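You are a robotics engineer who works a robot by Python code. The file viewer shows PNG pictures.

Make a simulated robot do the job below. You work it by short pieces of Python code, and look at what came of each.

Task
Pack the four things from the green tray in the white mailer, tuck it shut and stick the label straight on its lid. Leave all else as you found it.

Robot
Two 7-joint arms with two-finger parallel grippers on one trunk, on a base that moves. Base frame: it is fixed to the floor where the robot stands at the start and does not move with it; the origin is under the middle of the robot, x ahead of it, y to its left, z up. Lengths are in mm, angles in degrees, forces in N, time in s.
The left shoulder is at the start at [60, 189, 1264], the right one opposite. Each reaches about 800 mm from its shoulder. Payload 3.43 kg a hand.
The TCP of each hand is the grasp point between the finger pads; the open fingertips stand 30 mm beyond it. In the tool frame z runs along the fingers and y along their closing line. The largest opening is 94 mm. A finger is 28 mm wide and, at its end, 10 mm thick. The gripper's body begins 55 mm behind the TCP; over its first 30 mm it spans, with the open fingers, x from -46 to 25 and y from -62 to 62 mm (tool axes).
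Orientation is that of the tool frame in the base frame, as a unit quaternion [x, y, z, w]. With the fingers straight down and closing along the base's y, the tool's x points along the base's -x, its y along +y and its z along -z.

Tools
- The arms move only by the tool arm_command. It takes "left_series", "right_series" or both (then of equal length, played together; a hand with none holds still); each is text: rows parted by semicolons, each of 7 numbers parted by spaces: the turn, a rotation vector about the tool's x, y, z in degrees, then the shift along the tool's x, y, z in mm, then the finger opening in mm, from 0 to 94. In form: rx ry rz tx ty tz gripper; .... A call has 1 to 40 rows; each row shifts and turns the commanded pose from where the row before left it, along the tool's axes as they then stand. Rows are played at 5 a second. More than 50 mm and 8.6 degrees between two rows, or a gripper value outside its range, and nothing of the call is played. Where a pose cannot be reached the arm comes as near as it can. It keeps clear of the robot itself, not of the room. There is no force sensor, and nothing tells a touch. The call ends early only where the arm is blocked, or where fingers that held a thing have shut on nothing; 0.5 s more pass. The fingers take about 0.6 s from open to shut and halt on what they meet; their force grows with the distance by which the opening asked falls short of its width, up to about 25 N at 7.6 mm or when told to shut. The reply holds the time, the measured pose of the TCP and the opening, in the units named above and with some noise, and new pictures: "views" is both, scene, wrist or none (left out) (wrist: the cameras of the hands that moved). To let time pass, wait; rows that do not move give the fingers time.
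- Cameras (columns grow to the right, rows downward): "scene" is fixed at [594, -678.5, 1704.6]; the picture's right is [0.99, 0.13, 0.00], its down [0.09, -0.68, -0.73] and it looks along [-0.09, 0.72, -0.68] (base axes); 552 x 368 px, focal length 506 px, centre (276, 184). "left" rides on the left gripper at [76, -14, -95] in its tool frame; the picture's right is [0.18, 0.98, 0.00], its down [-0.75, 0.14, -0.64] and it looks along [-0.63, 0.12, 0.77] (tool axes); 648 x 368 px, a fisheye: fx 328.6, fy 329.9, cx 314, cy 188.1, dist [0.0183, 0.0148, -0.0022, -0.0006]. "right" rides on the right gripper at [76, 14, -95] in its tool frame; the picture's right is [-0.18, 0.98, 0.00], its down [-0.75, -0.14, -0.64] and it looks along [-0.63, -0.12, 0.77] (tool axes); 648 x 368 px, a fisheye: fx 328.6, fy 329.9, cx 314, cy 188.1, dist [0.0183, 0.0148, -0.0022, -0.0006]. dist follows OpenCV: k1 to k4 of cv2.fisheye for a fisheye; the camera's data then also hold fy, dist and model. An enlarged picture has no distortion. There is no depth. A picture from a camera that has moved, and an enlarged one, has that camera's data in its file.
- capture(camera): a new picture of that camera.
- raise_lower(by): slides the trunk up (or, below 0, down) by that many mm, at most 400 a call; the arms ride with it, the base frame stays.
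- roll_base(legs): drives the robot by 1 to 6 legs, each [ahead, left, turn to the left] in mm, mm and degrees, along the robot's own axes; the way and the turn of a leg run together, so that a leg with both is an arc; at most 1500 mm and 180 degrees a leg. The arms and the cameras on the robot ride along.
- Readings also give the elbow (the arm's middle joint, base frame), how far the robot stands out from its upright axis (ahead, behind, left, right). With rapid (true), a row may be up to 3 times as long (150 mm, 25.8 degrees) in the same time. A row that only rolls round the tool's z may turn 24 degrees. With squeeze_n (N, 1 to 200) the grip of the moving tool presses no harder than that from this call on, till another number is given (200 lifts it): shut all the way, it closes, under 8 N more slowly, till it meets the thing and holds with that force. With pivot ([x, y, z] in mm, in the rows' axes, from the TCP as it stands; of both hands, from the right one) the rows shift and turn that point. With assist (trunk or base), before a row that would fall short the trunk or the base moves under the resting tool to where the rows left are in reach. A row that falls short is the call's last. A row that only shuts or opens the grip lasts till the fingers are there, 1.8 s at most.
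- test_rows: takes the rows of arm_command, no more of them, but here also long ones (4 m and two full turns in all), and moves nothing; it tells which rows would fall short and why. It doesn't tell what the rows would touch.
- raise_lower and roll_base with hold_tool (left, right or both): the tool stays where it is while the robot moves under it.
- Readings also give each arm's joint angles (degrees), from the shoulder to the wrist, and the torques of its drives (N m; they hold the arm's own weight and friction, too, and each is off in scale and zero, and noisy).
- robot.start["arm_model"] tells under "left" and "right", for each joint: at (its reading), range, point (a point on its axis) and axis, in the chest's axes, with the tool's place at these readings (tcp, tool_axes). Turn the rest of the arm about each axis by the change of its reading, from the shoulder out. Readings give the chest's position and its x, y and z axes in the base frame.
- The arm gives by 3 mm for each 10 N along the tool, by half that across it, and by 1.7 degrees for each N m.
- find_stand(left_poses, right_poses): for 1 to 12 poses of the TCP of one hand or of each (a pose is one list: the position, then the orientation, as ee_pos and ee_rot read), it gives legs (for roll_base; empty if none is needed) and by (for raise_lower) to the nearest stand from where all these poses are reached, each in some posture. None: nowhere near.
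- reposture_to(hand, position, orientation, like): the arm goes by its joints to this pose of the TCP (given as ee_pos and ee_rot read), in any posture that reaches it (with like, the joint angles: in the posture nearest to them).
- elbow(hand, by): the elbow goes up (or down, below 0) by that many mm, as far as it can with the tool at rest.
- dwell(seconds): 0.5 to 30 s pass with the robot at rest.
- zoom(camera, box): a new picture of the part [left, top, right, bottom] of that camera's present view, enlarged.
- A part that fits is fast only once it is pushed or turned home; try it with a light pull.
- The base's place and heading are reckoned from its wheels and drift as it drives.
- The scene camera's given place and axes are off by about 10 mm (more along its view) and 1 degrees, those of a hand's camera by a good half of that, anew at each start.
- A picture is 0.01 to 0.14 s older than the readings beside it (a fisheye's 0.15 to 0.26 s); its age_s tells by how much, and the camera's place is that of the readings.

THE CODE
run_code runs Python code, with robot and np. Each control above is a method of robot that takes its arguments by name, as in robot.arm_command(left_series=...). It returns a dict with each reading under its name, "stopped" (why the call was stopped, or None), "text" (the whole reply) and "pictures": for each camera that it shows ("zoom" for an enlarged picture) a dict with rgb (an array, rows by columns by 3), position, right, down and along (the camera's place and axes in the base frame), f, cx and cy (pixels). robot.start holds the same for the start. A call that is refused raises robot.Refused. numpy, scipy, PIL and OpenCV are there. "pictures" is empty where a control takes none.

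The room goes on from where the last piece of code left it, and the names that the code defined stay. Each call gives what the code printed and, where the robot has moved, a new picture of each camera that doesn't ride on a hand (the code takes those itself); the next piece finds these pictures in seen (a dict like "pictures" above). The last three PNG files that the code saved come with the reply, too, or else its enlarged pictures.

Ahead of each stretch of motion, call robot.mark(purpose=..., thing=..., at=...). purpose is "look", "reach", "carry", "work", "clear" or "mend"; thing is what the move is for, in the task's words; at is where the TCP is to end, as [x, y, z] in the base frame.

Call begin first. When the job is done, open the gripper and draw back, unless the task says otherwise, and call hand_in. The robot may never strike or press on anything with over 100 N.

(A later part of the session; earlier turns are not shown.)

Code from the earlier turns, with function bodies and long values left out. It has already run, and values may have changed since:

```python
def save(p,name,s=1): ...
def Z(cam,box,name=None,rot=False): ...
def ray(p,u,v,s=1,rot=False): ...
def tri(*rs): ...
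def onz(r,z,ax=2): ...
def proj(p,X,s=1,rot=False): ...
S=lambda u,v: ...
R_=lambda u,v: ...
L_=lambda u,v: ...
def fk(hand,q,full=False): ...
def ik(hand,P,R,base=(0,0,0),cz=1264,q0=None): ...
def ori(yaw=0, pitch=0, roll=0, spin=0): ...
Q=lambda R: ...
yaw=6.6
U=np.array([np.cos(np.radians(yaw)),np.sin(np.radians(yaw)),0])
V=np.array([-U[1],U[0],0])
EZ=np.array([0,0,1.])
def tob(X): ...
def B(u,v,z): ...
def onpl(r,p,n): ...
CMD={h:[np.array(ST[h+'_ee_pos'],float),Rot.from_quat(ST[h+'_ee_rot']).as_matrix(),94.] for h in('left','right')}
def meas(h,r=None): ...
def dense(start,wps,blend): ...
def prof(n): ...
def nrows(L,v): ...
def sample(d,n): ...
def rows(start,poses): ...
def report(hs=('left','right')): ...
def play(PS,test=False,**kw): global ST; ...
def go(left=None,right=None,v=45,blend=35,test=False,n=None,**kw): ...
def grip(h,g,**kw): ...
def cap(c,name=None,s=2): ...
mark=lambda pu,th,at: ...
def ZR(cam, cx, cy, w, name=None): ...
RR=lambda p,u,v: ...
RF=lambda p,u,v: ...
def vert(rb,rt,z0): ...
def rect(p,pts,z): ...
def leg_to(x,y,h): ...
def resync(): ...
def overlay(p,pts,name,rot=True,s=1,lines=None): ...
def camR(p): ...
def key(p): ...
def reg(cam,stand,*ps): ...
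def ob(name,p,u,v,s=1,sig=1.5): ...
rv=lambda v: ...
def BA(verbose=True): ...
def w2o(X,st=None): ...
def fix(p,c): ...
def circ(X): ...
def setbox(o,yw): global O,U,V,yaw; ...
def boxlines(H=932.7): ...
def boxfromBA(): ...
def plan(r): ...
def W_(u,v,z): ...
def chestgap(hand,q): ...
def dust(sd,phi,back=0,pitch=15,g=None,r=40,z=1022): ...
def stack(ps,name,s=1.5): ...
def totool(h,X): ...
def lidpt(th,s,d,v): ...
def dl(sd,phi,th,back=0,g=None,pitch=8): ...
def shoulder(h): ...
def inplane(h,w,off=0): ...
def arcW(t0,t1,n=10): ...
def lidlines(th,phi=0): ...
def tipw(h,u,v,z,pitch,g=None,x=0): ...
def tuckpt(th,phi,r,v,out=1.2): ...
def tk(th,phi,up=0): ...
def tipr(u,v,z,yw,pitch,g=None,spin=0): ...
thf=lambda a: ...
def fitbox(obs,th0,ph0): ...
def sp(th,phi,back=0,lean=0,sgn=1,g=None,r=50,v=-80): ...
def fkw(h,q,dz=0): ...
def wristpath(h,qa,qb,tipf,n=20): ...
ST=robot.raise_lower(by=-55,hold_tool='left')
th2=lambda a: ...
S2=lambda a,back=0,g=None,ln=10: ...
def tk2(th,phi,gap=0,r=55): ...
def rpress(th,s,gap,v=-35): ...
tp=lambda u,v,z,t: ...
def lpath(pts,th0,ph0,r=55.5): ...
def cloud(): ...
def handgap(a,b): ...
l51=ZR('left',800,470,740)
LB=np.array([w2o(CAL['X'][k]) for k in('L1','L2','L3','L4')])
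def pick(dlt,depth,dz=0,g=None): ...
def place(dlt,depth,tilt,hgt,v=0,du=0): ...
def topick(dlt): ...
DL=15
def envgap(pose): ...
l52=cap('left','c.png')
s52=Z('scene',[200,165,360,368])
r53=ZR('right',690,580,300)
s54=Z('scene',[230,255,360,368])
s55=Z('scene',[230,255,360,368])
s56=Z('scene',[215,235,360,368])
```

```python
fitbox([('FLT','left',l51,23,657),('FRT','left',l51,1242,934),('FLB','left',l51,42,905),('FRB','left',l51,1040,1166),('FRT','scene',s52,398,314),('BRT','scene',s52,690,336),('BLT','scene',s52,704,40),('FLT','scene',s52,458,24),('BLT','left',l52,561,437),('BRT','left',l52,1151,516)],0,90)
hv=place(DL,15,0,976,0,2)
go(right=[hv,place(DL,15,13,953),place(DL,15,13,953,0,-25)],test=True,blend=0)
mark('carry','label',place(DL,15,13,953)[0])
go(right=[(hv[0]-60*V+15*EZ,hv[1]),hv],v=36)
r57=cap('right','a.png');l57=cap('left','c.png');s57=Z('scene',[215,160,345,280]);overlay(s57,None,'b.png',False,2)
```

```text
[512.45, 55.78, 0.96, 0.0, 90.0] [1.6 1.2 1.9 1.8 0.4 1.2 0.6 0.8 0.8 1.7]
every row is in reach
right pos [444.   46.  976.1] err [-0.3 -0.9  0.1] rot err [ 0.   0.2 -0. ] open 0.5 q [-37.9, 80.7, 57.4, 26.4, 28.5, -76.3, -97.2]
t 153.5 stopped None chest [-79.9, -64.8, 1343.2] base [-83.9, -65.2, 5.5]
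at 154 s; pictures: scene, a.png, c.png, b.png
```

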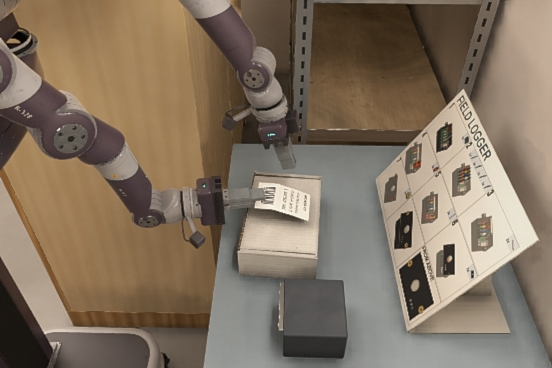

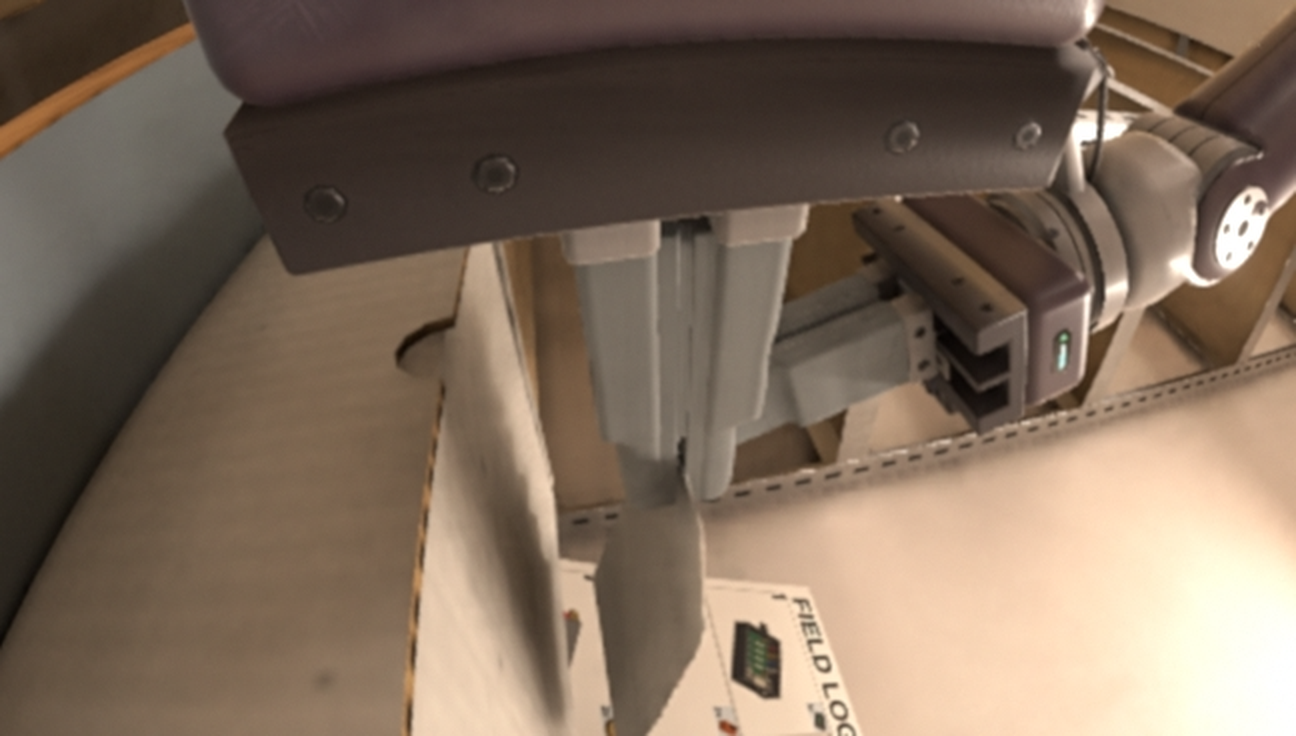

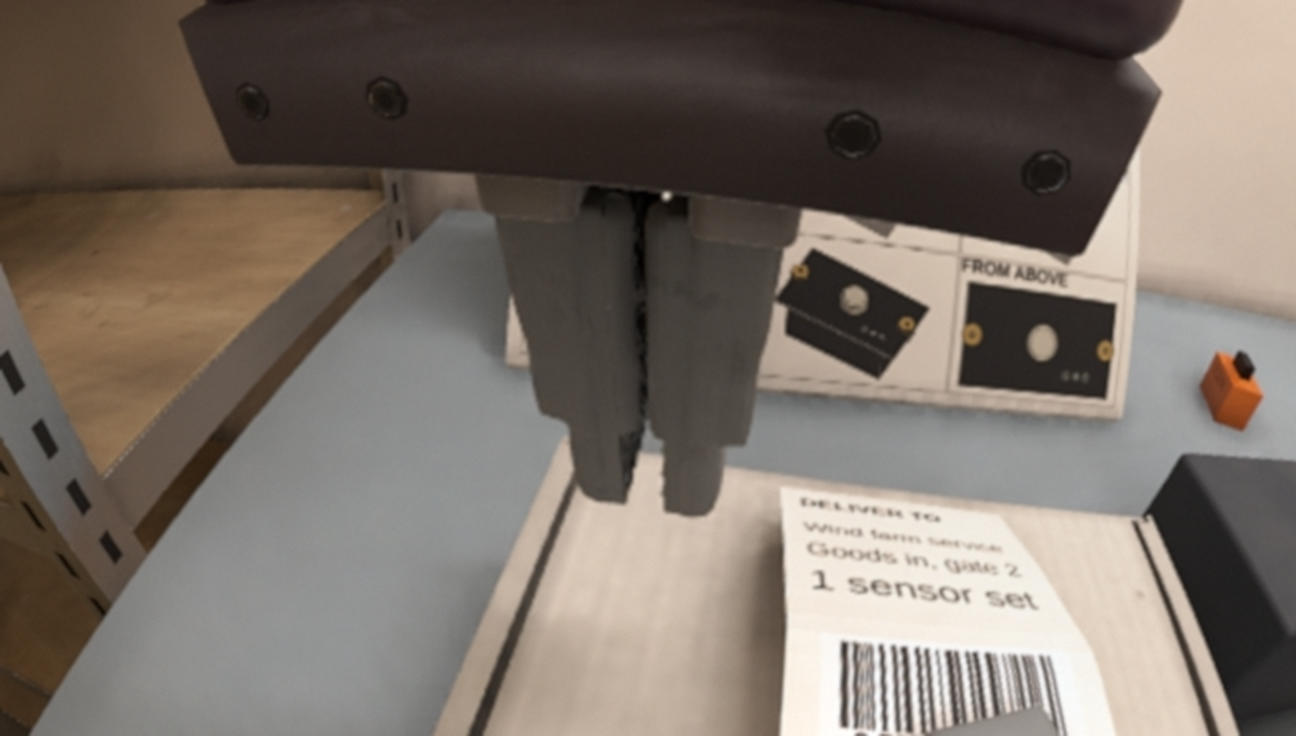

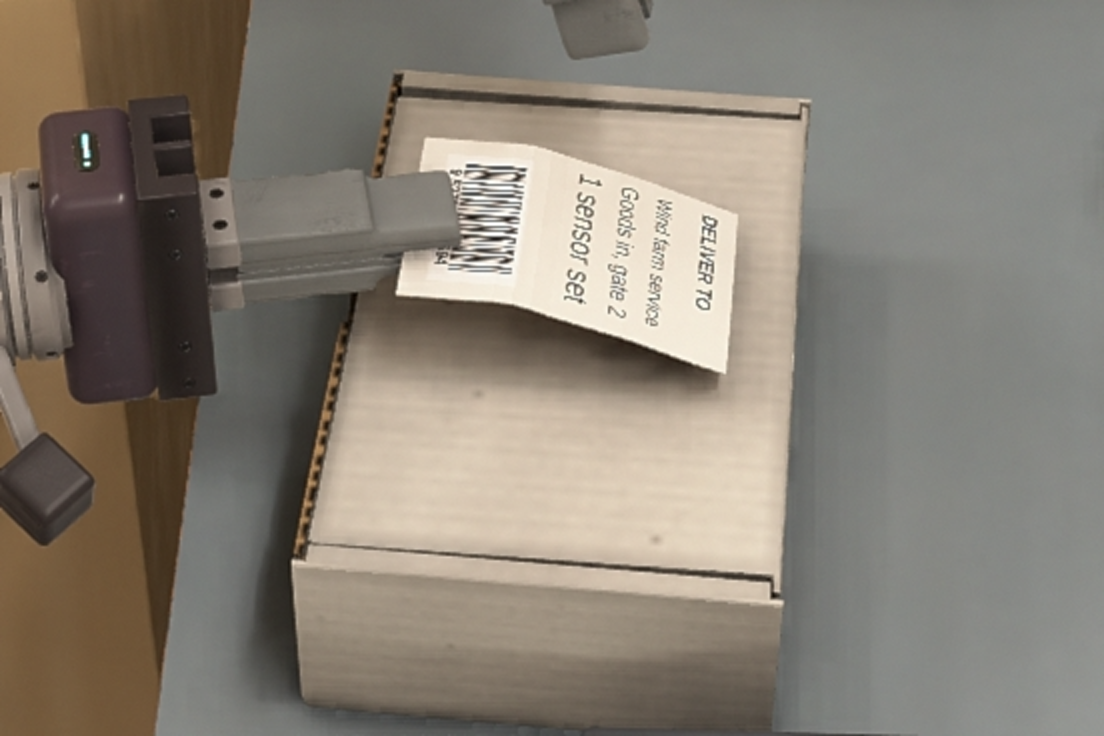

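```python
fs,fl=fix(s57,'scene'),fix(l57,'left')
print('box',[tob(onz(ray(fs,*a,2),933)) for a in [(394,71),(291,561),(783,601),(811,100)]])
N=[tob(onz(ray(fs,*a,2),975)) for a in [(425,138),(396,295),(537,146),(514,305)]];print(N)
F=[tob(tri(ray(fs,*a,2),RF(fl,*b))[0]) for a,b in [((737,213),(780,488)),((725,374),(1001,514))]];print(F)
for d in (N[0]-N[1],N[2]-N[3],F[0]-F[1]): print(np.degrees(np.arctan2(-d[0],d[1])))
fr=fix(r57,'right');print('front wall top',[tob(onpl(RF(fr,*a),B(-77,0,0),U)) for a in [(404,700),(424,500)]],'back edge',[tob(onpl(RF(fr,*a),B(77,0,0),U)) for a in [(571,700),(559,540)]])
```

```text
box [array([-78.5, 119.1, 933. ]), array([ -78.7, -119.8,  933. ]), array([  78.5, -119.1,  933. ]), array([ 78.1, 119.8, 933. ])]
[array([-55.3,  38. , 975. ]), array([-54.9, -38.8, 975. ]), array([-16.2,  38.2, 975. ]), array([-15.8, -39.2, 975. ])]
[array([ 54.3,  40. , 948.4]), array([ 54.9, -37.1, 948.3])]
0.3159628211888327
0.32985451132353366
0.48139384060430224
front wall top [array([-77. , -75.2, 934.4]), array([-77. , -43.5, 934.6])] back edge [array([ 77. ,   0.1, 934.7]), array([ 77. ,  76.8, 936.2])]
at 154 s; pictures: none, as the robot has not moved
```

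```python
def pat(u,z,pitch,g=None,v=1.5):
    R=ori(yaw,pitch);x=11.5 if pitch>1 else 0;return (B(u,v,z)-R@[x,0,30],R,g)
DP=DL-0.3
wr=[place(DP,15,0,962,0,5),place(DP,15,4,957,0,3.2),place(DP,15,13,952.5,0,2)]
wl=[pat(30,985,13,30,30),pat(38,962,12,34)]
print(handgap(pat(38,930,12),wr[-1]),min(handgap(x,y) for x,y in zip(sample(dense(CMD['right'],wr,0),15),sample(dense(CMD['left'],wl,0),15))))
go(left=wl+[pat(38,929,12)],right=wr,test=True,blend=3,v=12)
go(left=wl,right=wr,blend=3,v=14)
r58=cap('right','a.png');l58=cap('left','c.png');s58=Z('scene',[215,160,345,280]);overlay(s58,None,'b.png',False,2)
```

```text
28.65013163421029 44.41131168186767
every row is in reach
left pos [555.   55.5 993.4] err [-0.4 -2.5 -0.3] rot err [ 0.1 -0.3  0.3] open 34.2 q [-13.4, 89.0, -6.7, 45.2, -3.1, 40.3, 11.1]
right pos [444.2  46.4 956.3] err [-0.4 -0.6  0.6] rot err [ 0.1  0.  -0.2] open 0.5 q [-37.5, 74.1, 58.8, 32.2, 29.8, -64.5, -94.0]
t 156.5 stopped None chest [-79.7, -65.1, 1343.2] base [-83.9, -65.2, 5.5]
at 157 s; pictures: scene, a.png, c.png, b.png
```

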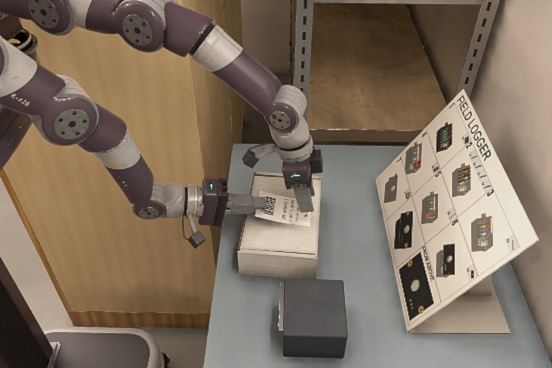

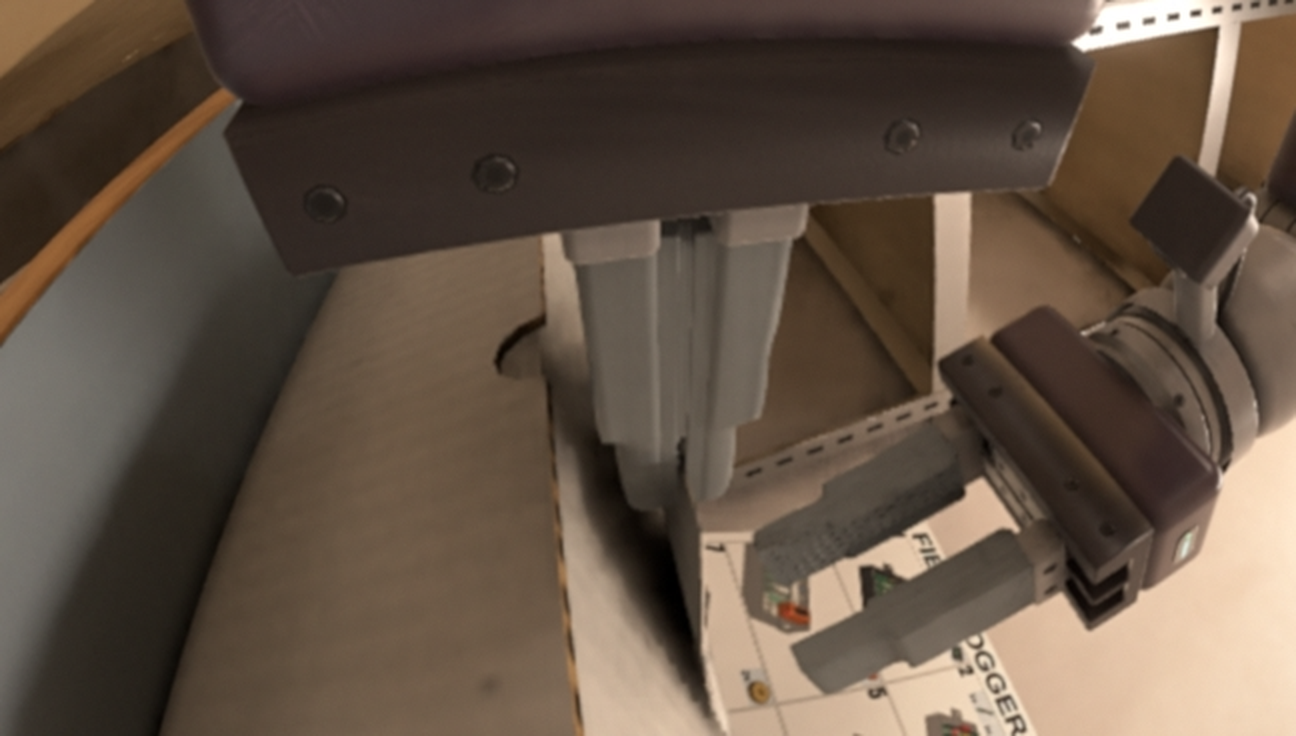

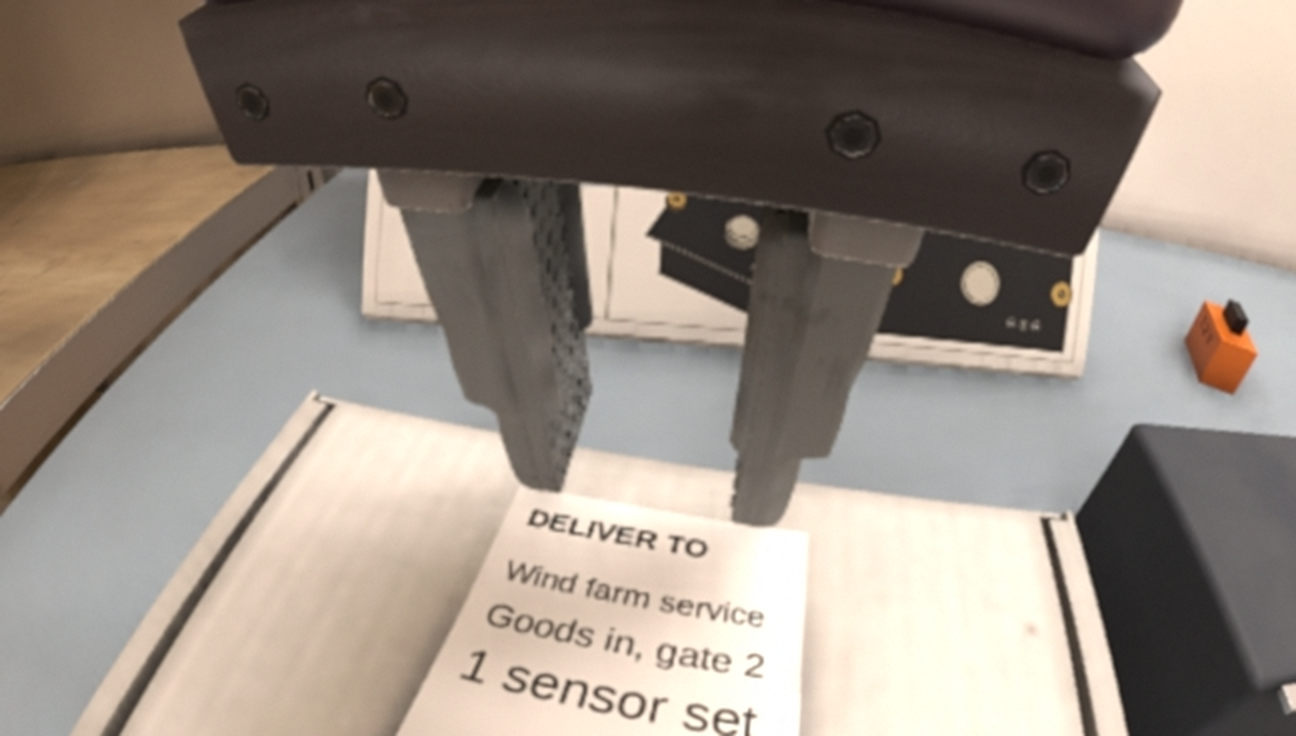

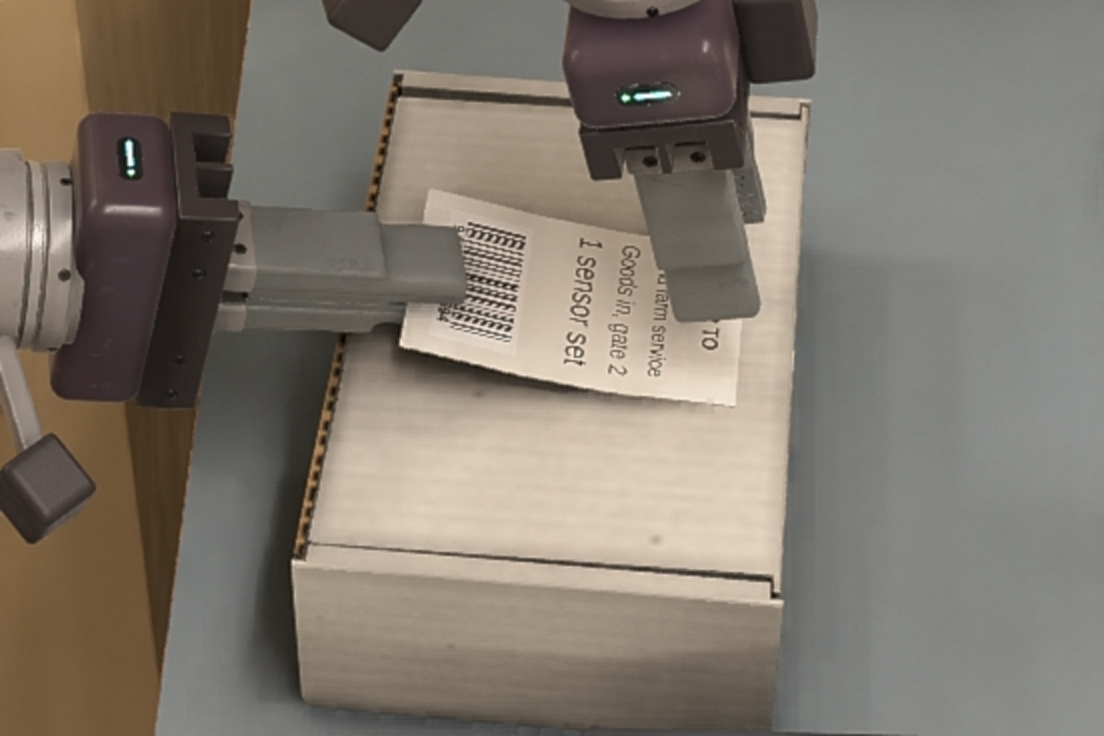

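```python
fl=fix(l58,'left');G=lambda a,z=934:tob(onz(RF(fl,*a),z))
print([G(a) for a in [(563,492),(809,532),(313,392),(1072,512)]])
fs=fix(s58,'scene');a=tob(onz(ray(fs,735,405,2),933.5));b=tob(onz(ray(fs,399,344,2),951.8));c=tob(onz(ray(fs,428,189,2),951.8));print(a,b,c)
assert abs(a[1]-b[1])<3
mark('work','label',pat(37,930,12)[0])
tq0=ST['left_joint torques']
go(left=[pat(37,940,12,None,2.5),pat(37,930,12,None,2.5)],v=8,blend=0)
print(tq0,ST['left_joint torques'])
r59=ZR('right',700,580,320,'a.png');l59=cap('left','c.png');s59=Z('scene',[215,160,345,280]);overlay(s59,None,'b.png',False,2)
```

```text
[array([ 58.2,  25.6, 934. ]), array([ 58.2, -39.2, 934. ]), array([ 76.5, 118.1, 934. ]), array([  76.1, -120.4,  934. ])]
[ 58.7 -37.4 933.5] [-54.4 -38.9 951.8] [-54.5  36.9 951.8]
left pos [555.   56.2 967.7] err [ 0.6 -2.8  6. ] rot err [ 0.1 -0.4  0.2] open 34.2 q [-13.3, 95.6, -7.6, 38.2, -3.0, 41.7, 10.8]
t 157.9 stopped None chest [-79.7, -64.9, 1344.2] base [-83.9, -65.2, 5.5]
[0.15, -20.44, -10.56, -5.06, -0.08, -0.28, 0.07] [0.19, -13.91, -7.34, -2.91, 0.14, -0.41, -0.02]
at 158 s; pictures: scene, a.png, c.png, b.png
```

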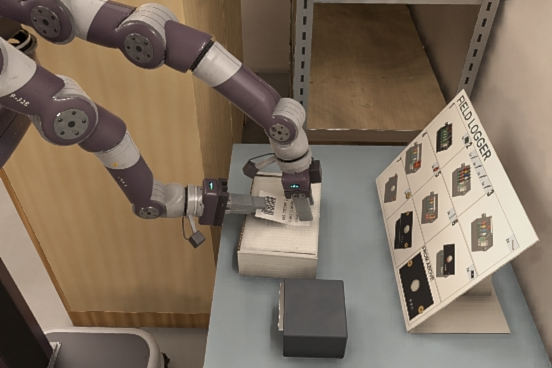

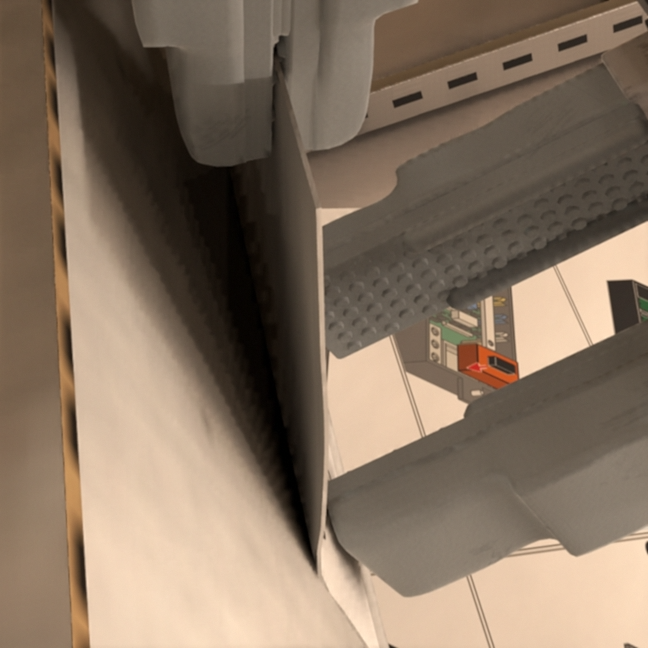

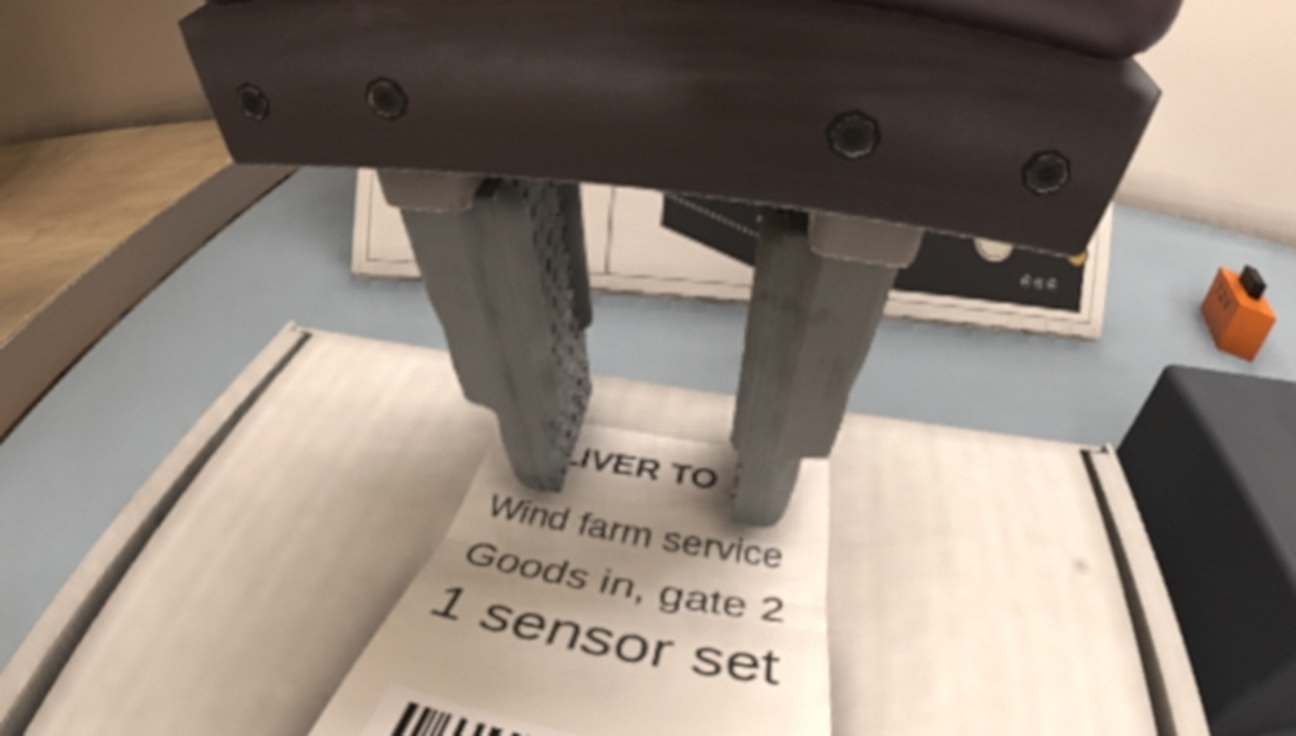

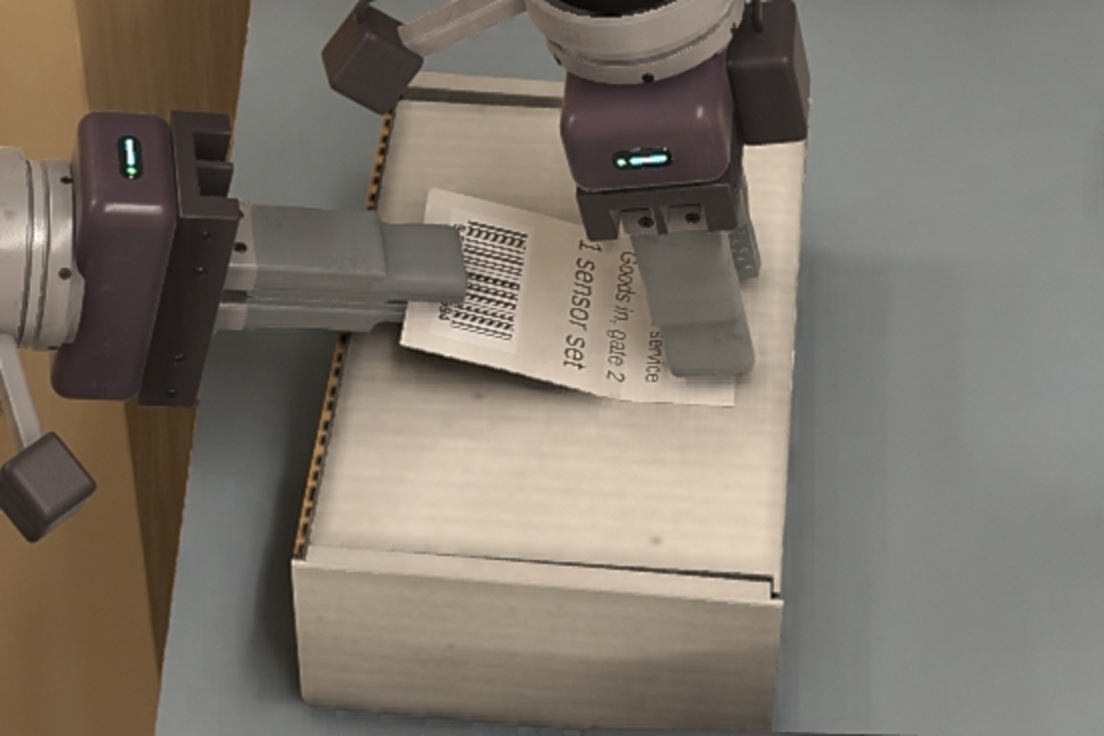

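```python
p_,R_r,_=CMD['right'];st=[p_+2.5*EZ,R_r,8]
wr=[(st[0]-30*R_r[:,2]-4*EZ,R_r,8),(st[0]-42*R_r[:,2]-45*V,R_r,30),(B(-130,-190,1000),rv(EZ*-8)@R_r,94)]
go(right=wr,test=True,blend=10)
mark('clear','label',wr[-1][0])
d=dense(st,wr[:1],0);play({'right':[st,st]+sample(d,4)})
r60=cap('right','a.png');l60=cap('left','c.png');s60=Z('scene',[215,160,345,280]);overlay(s60,None,'b.png',False,2)
```

```text
every row is in reach
right pos [414.6  37.1 961.3] err [-1.9 -1.8  0.6] rot err [-0.1  0.1 -0.3] open 8.6 q [-39.8, 69.3, 65.9, 33.5, 31.5, -67.6, -92.7]
t 159.7 stopped None chest [-82.2, -65.0, 1346.4] base [-83.9, -65.2, 5.5]
at 160 s; pictures: scene, a.png, c.png, b.png
```

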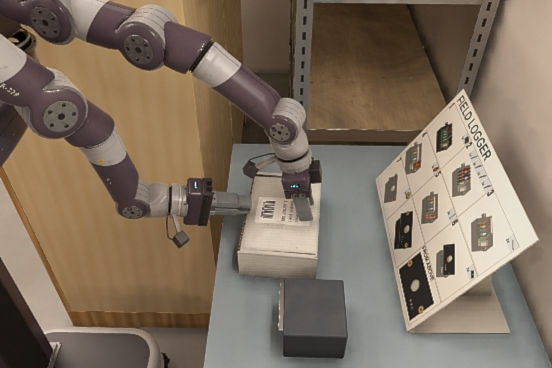

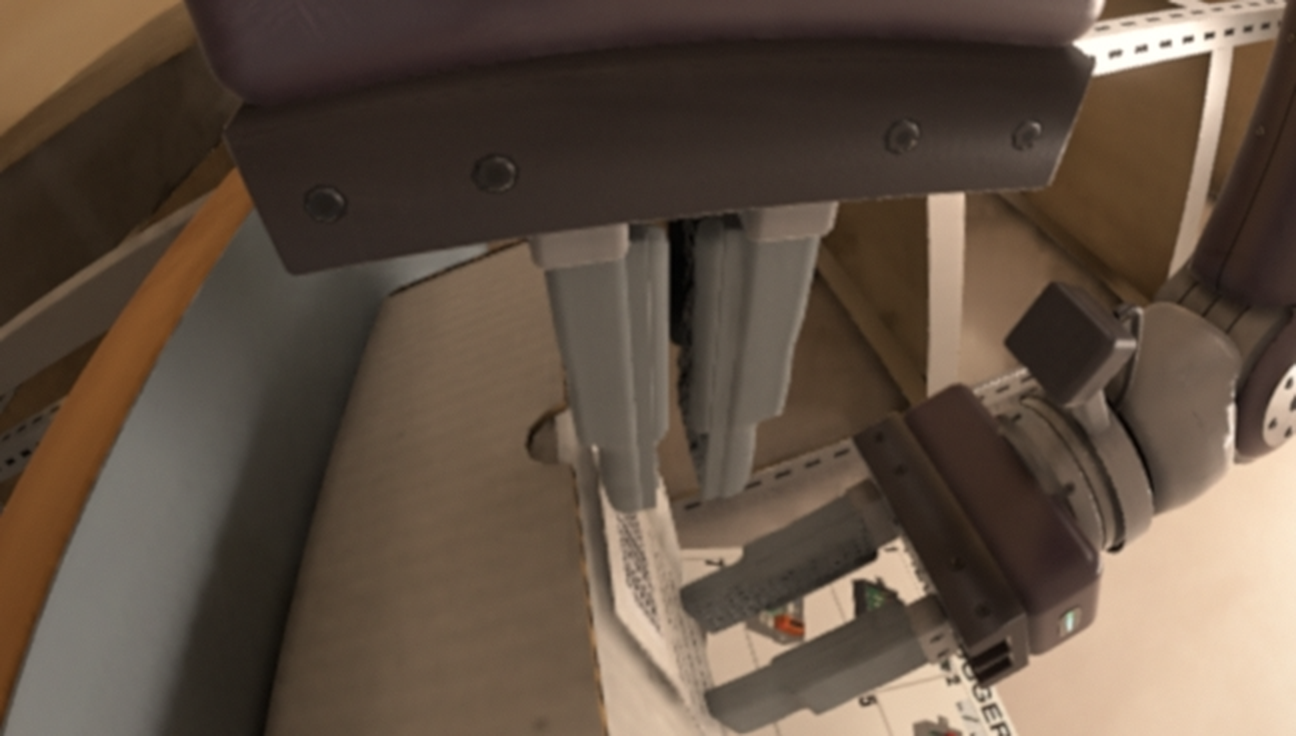

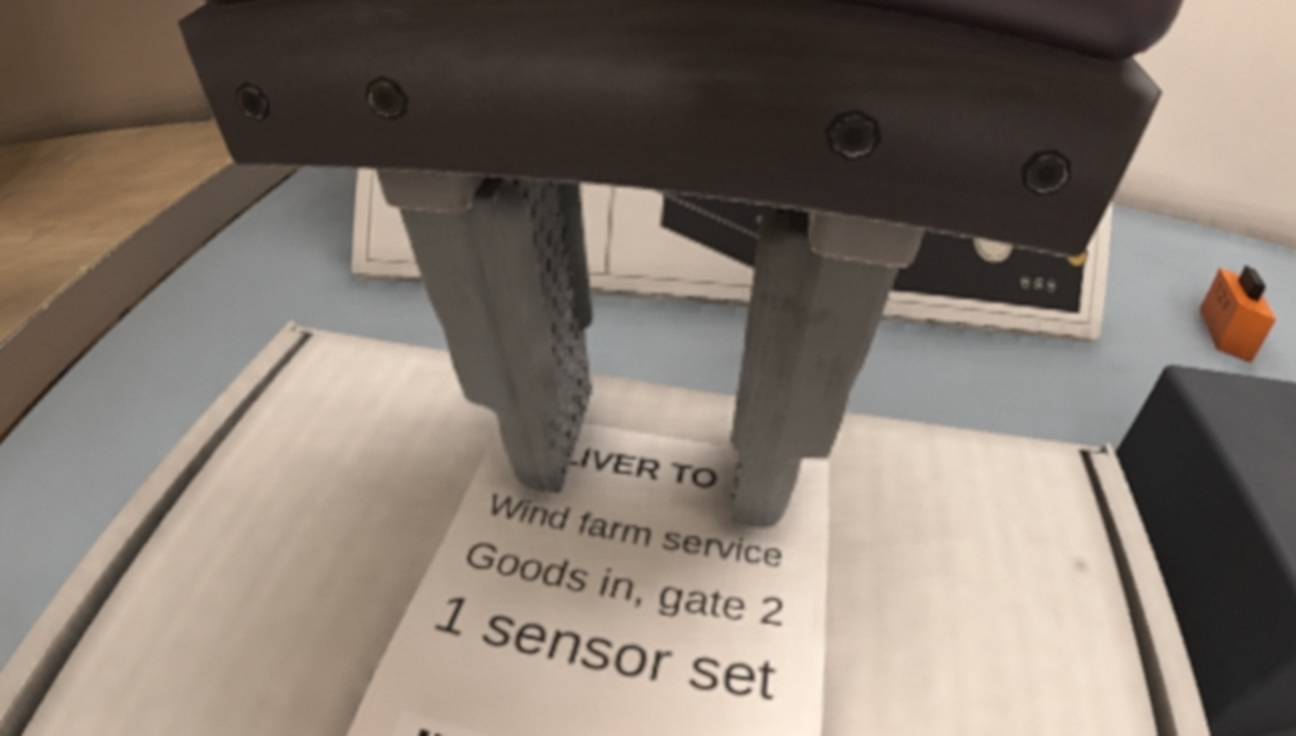

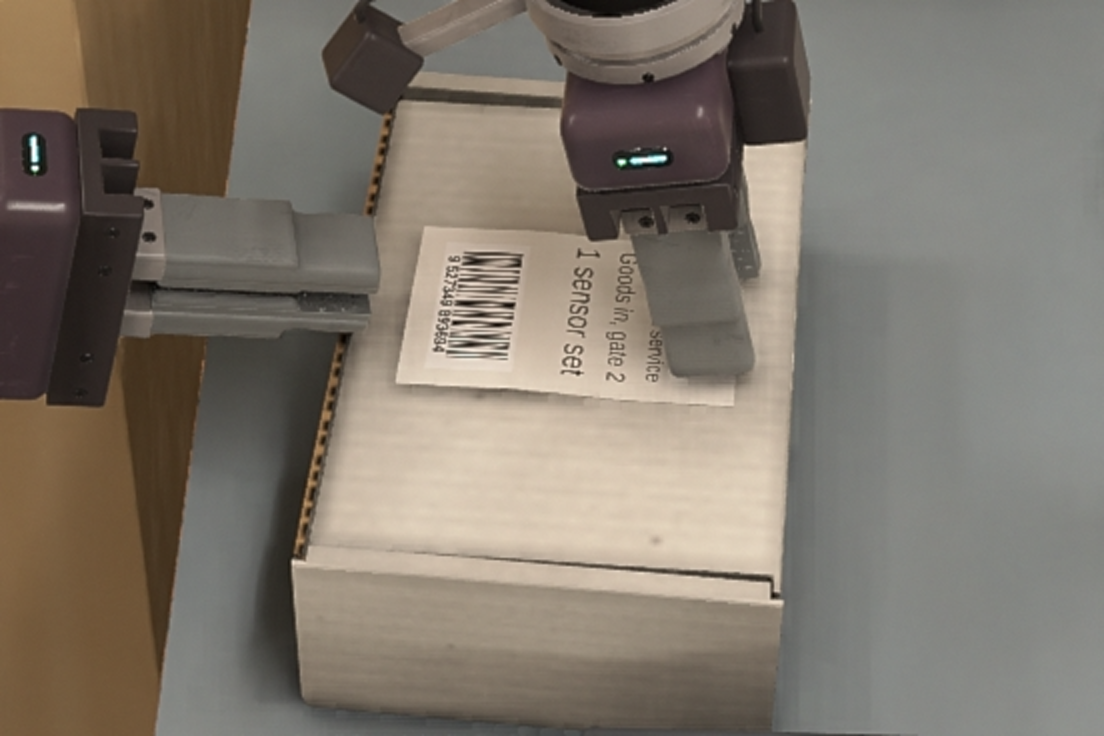

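```python
wl1=[pat(35,950,12,None,2.5),pat(3,950,8,None,2.5),pat(1,942,8,None,2.5)]
wl2=[pat(-1,949,8,None,2.5),pat(-35,949,4,None,2.5),pat(-37,929,4,None,2.5)]
go(left=wl1+[pat(1,929.5,8,None,2.5)]+wl2,test=True,blend=3,v=12)
print(min(handgap(x,y) for x,y in zip(sample(dense(CMD['right'],wr[1:],20),15),sample(dense(CMD['left'],wl1,7),15))))
mark('work','label',pat(1,929.5,8)[0])
dr=dense(CMD['right'],wr[1:],20);dl_=dense(CMD['left'],wl1[:2]+[pat(1,929.5,8,None,2.5)],8);n=11
PS={'right':sample(dr,n),'left':sample(dl_,n)}
play({h:v+[v[-1]]*2 for h,v in PS.items()});print(ST['left_joint torques'])
l61=cap('left','a.png')
mark('work','label',wl2[-1][0])
v_=sample(dense(CMD['left'],wl2,8),9);play({'left':v_+[v_[-1]]*2});print(ST['left_joint torques'])
l62=cap('left','c.png');s62=Z('scene',[215,160,345,280]);overlay(s62,None,'b.png',False,2)
```

```text
every row is in reach
44.557721367485655
right pos [ 385.2 -136.6 1001.2] err [-0.5 -0.2  1.2] rot err [ 0.2  0.2 -0.1] open 93.9 q [-17.8, 47.7, 84.8, 55.5, 15.2, -85.1, -84.2]
left pos [521.1  57.9 965.9] err [ 0.5 -0.5  5.1] rot err [ 0.  -0.1  0.3] open 34.2 q [-13.4, 90.1, -8.8, 53.5, -2.1, 37.0, 10.6]
t 162.9 stopped None chest [-81.1, -65.6, 1347.4] base [-83.9, -65.2, 5.5]
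[-0.13, -14.5, -6.85, -2.63, 0.08, 0.1, 0.06]
left pos [486.3  54.8 962.9] err [ 1.5 -3.   3.2] rot err [ 0.1 -0.1  0.2] open 34.2 q [-13.9, 84.1, -5.3, 62.8, -1.3, 34.3, 10.4]
t 165.3 stopped None chest [-80.8, -65.5, 1347.5] base [-83.9, -65.2, 5.5]
[-0.47, -14.84, -7.37, -3.12, 0.13, 0.09, 0.03]
at 165 s; pictures: scene, a.png, c.png, b.png
```

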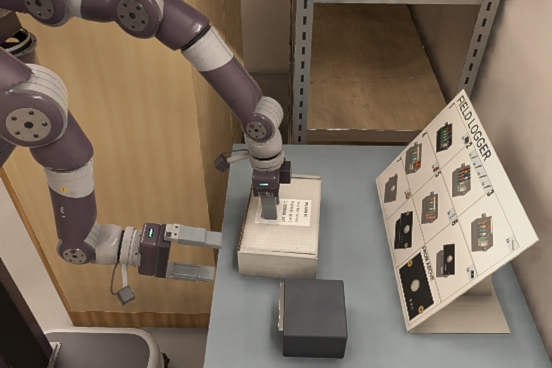

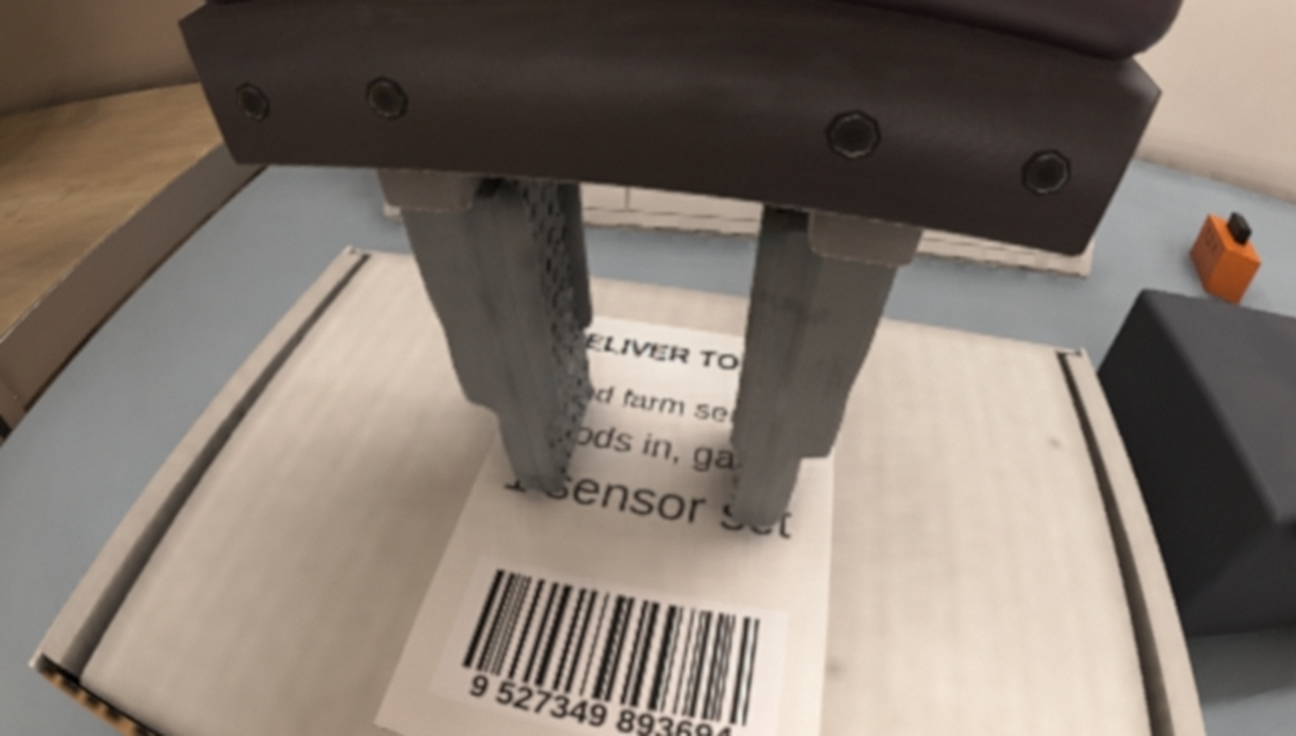

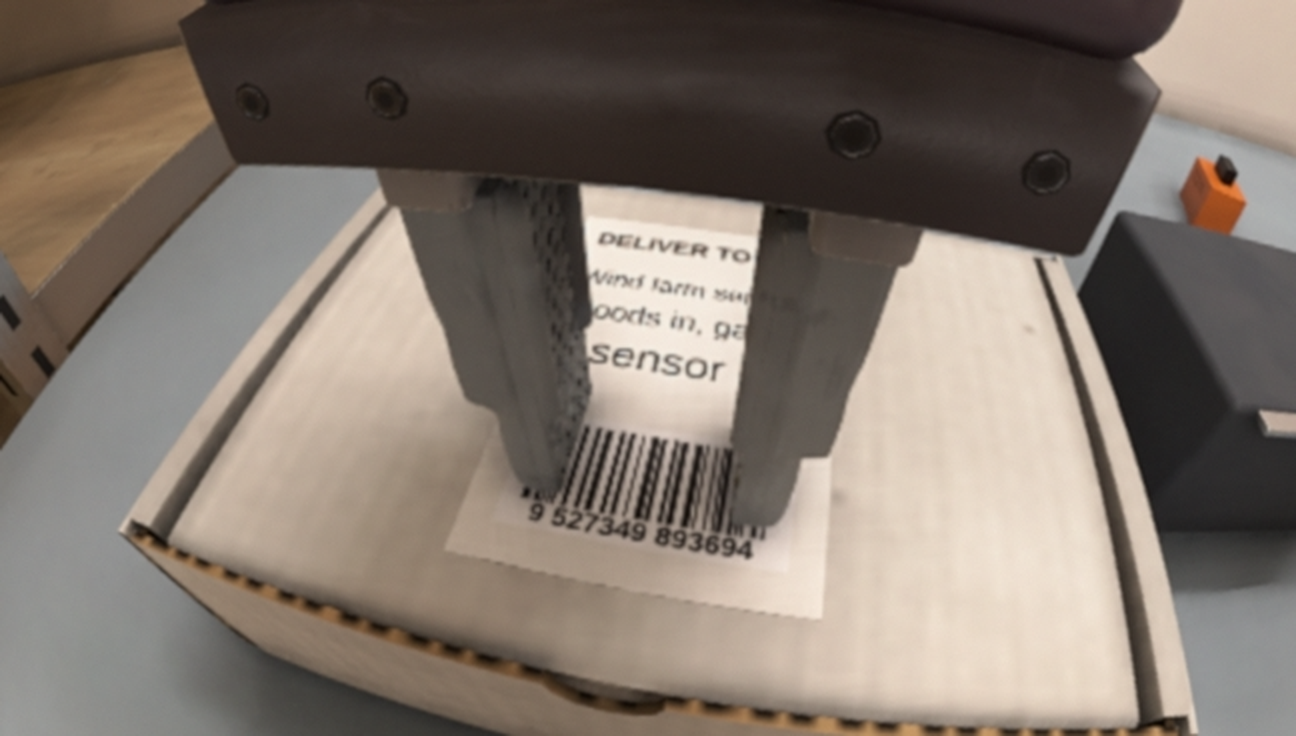

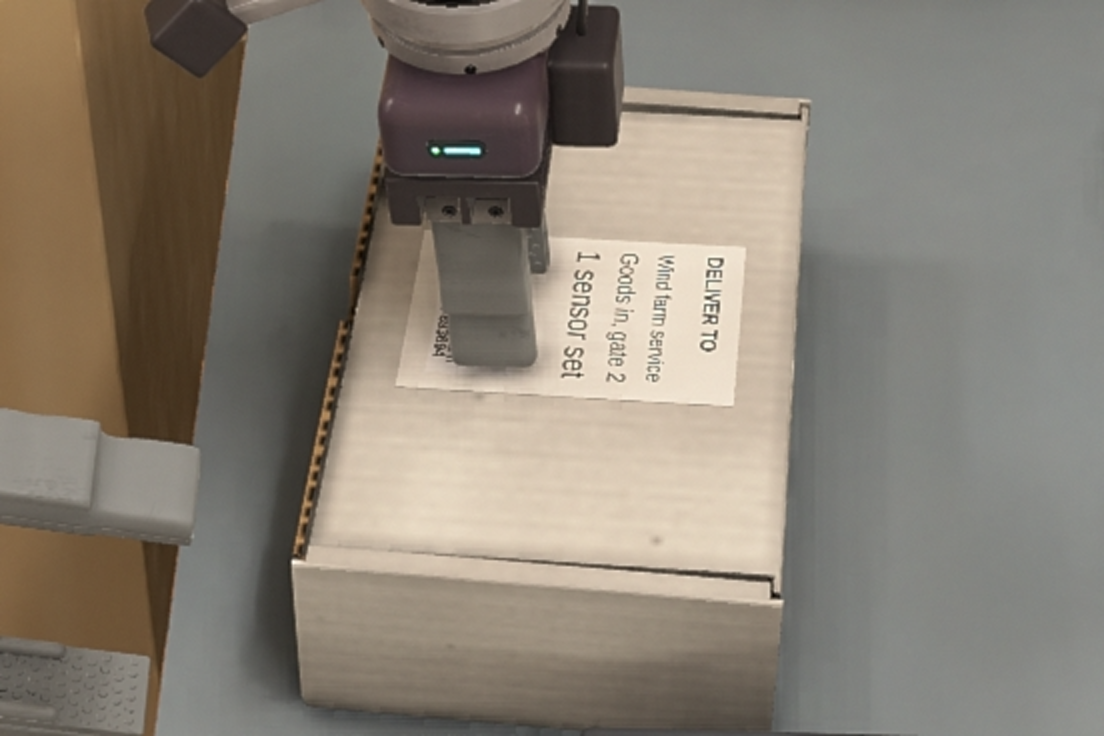

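```python
w=[CMD['left'][0]-2.5*EZ,CMD['left'][1],CMD['left'][2]];play({'left':[w,w]});print(ST['left_joint torques'])
end=pat(-75,1050,4,94,60)
mark('clear','label',end[0])
go(left=[pat(-38,965,4,None,4),end],blend=20)
l63=ZR('left',720,470,560);overlay(l63,None,'c.png',s=2);s63=Z('scene',[225,165,335,282]);overlay(s63,None,'b.png',False,2);r63=cap('right','a.png')
```

```text
left pos [486.3  54.8 962.9] err [ 1.5 -3.   5.7] rot err [-0.  -0.2  0.2] open 34.2 q [-13.9, 84.4, -5.4, 62.3, -1.3, 34.5, 10.4]
t 165.8 stopped None chest [-80.6, -64.8, 1345.7] base [-83.9, -65.2, 5.5]
[-0.74, -11.54, -5.62, -2.06, 0.23, -0.19, -0.01]
left pos [ 445.2  111.6 1081.6] err [-0.6 -3.1  0.9] rot err [0.3 0.1 0.2] open 93.8 q [-8.0, 58.2, -1.4, 88.0, -1.0, 31.2, 4.4]
t 167.4 stopped None chest [-79.9, -64.9, 1346.8] base [-83.9, -65.2, 5.5]
at 167 s; pictures: scene, c.png, b.png, a.png
```

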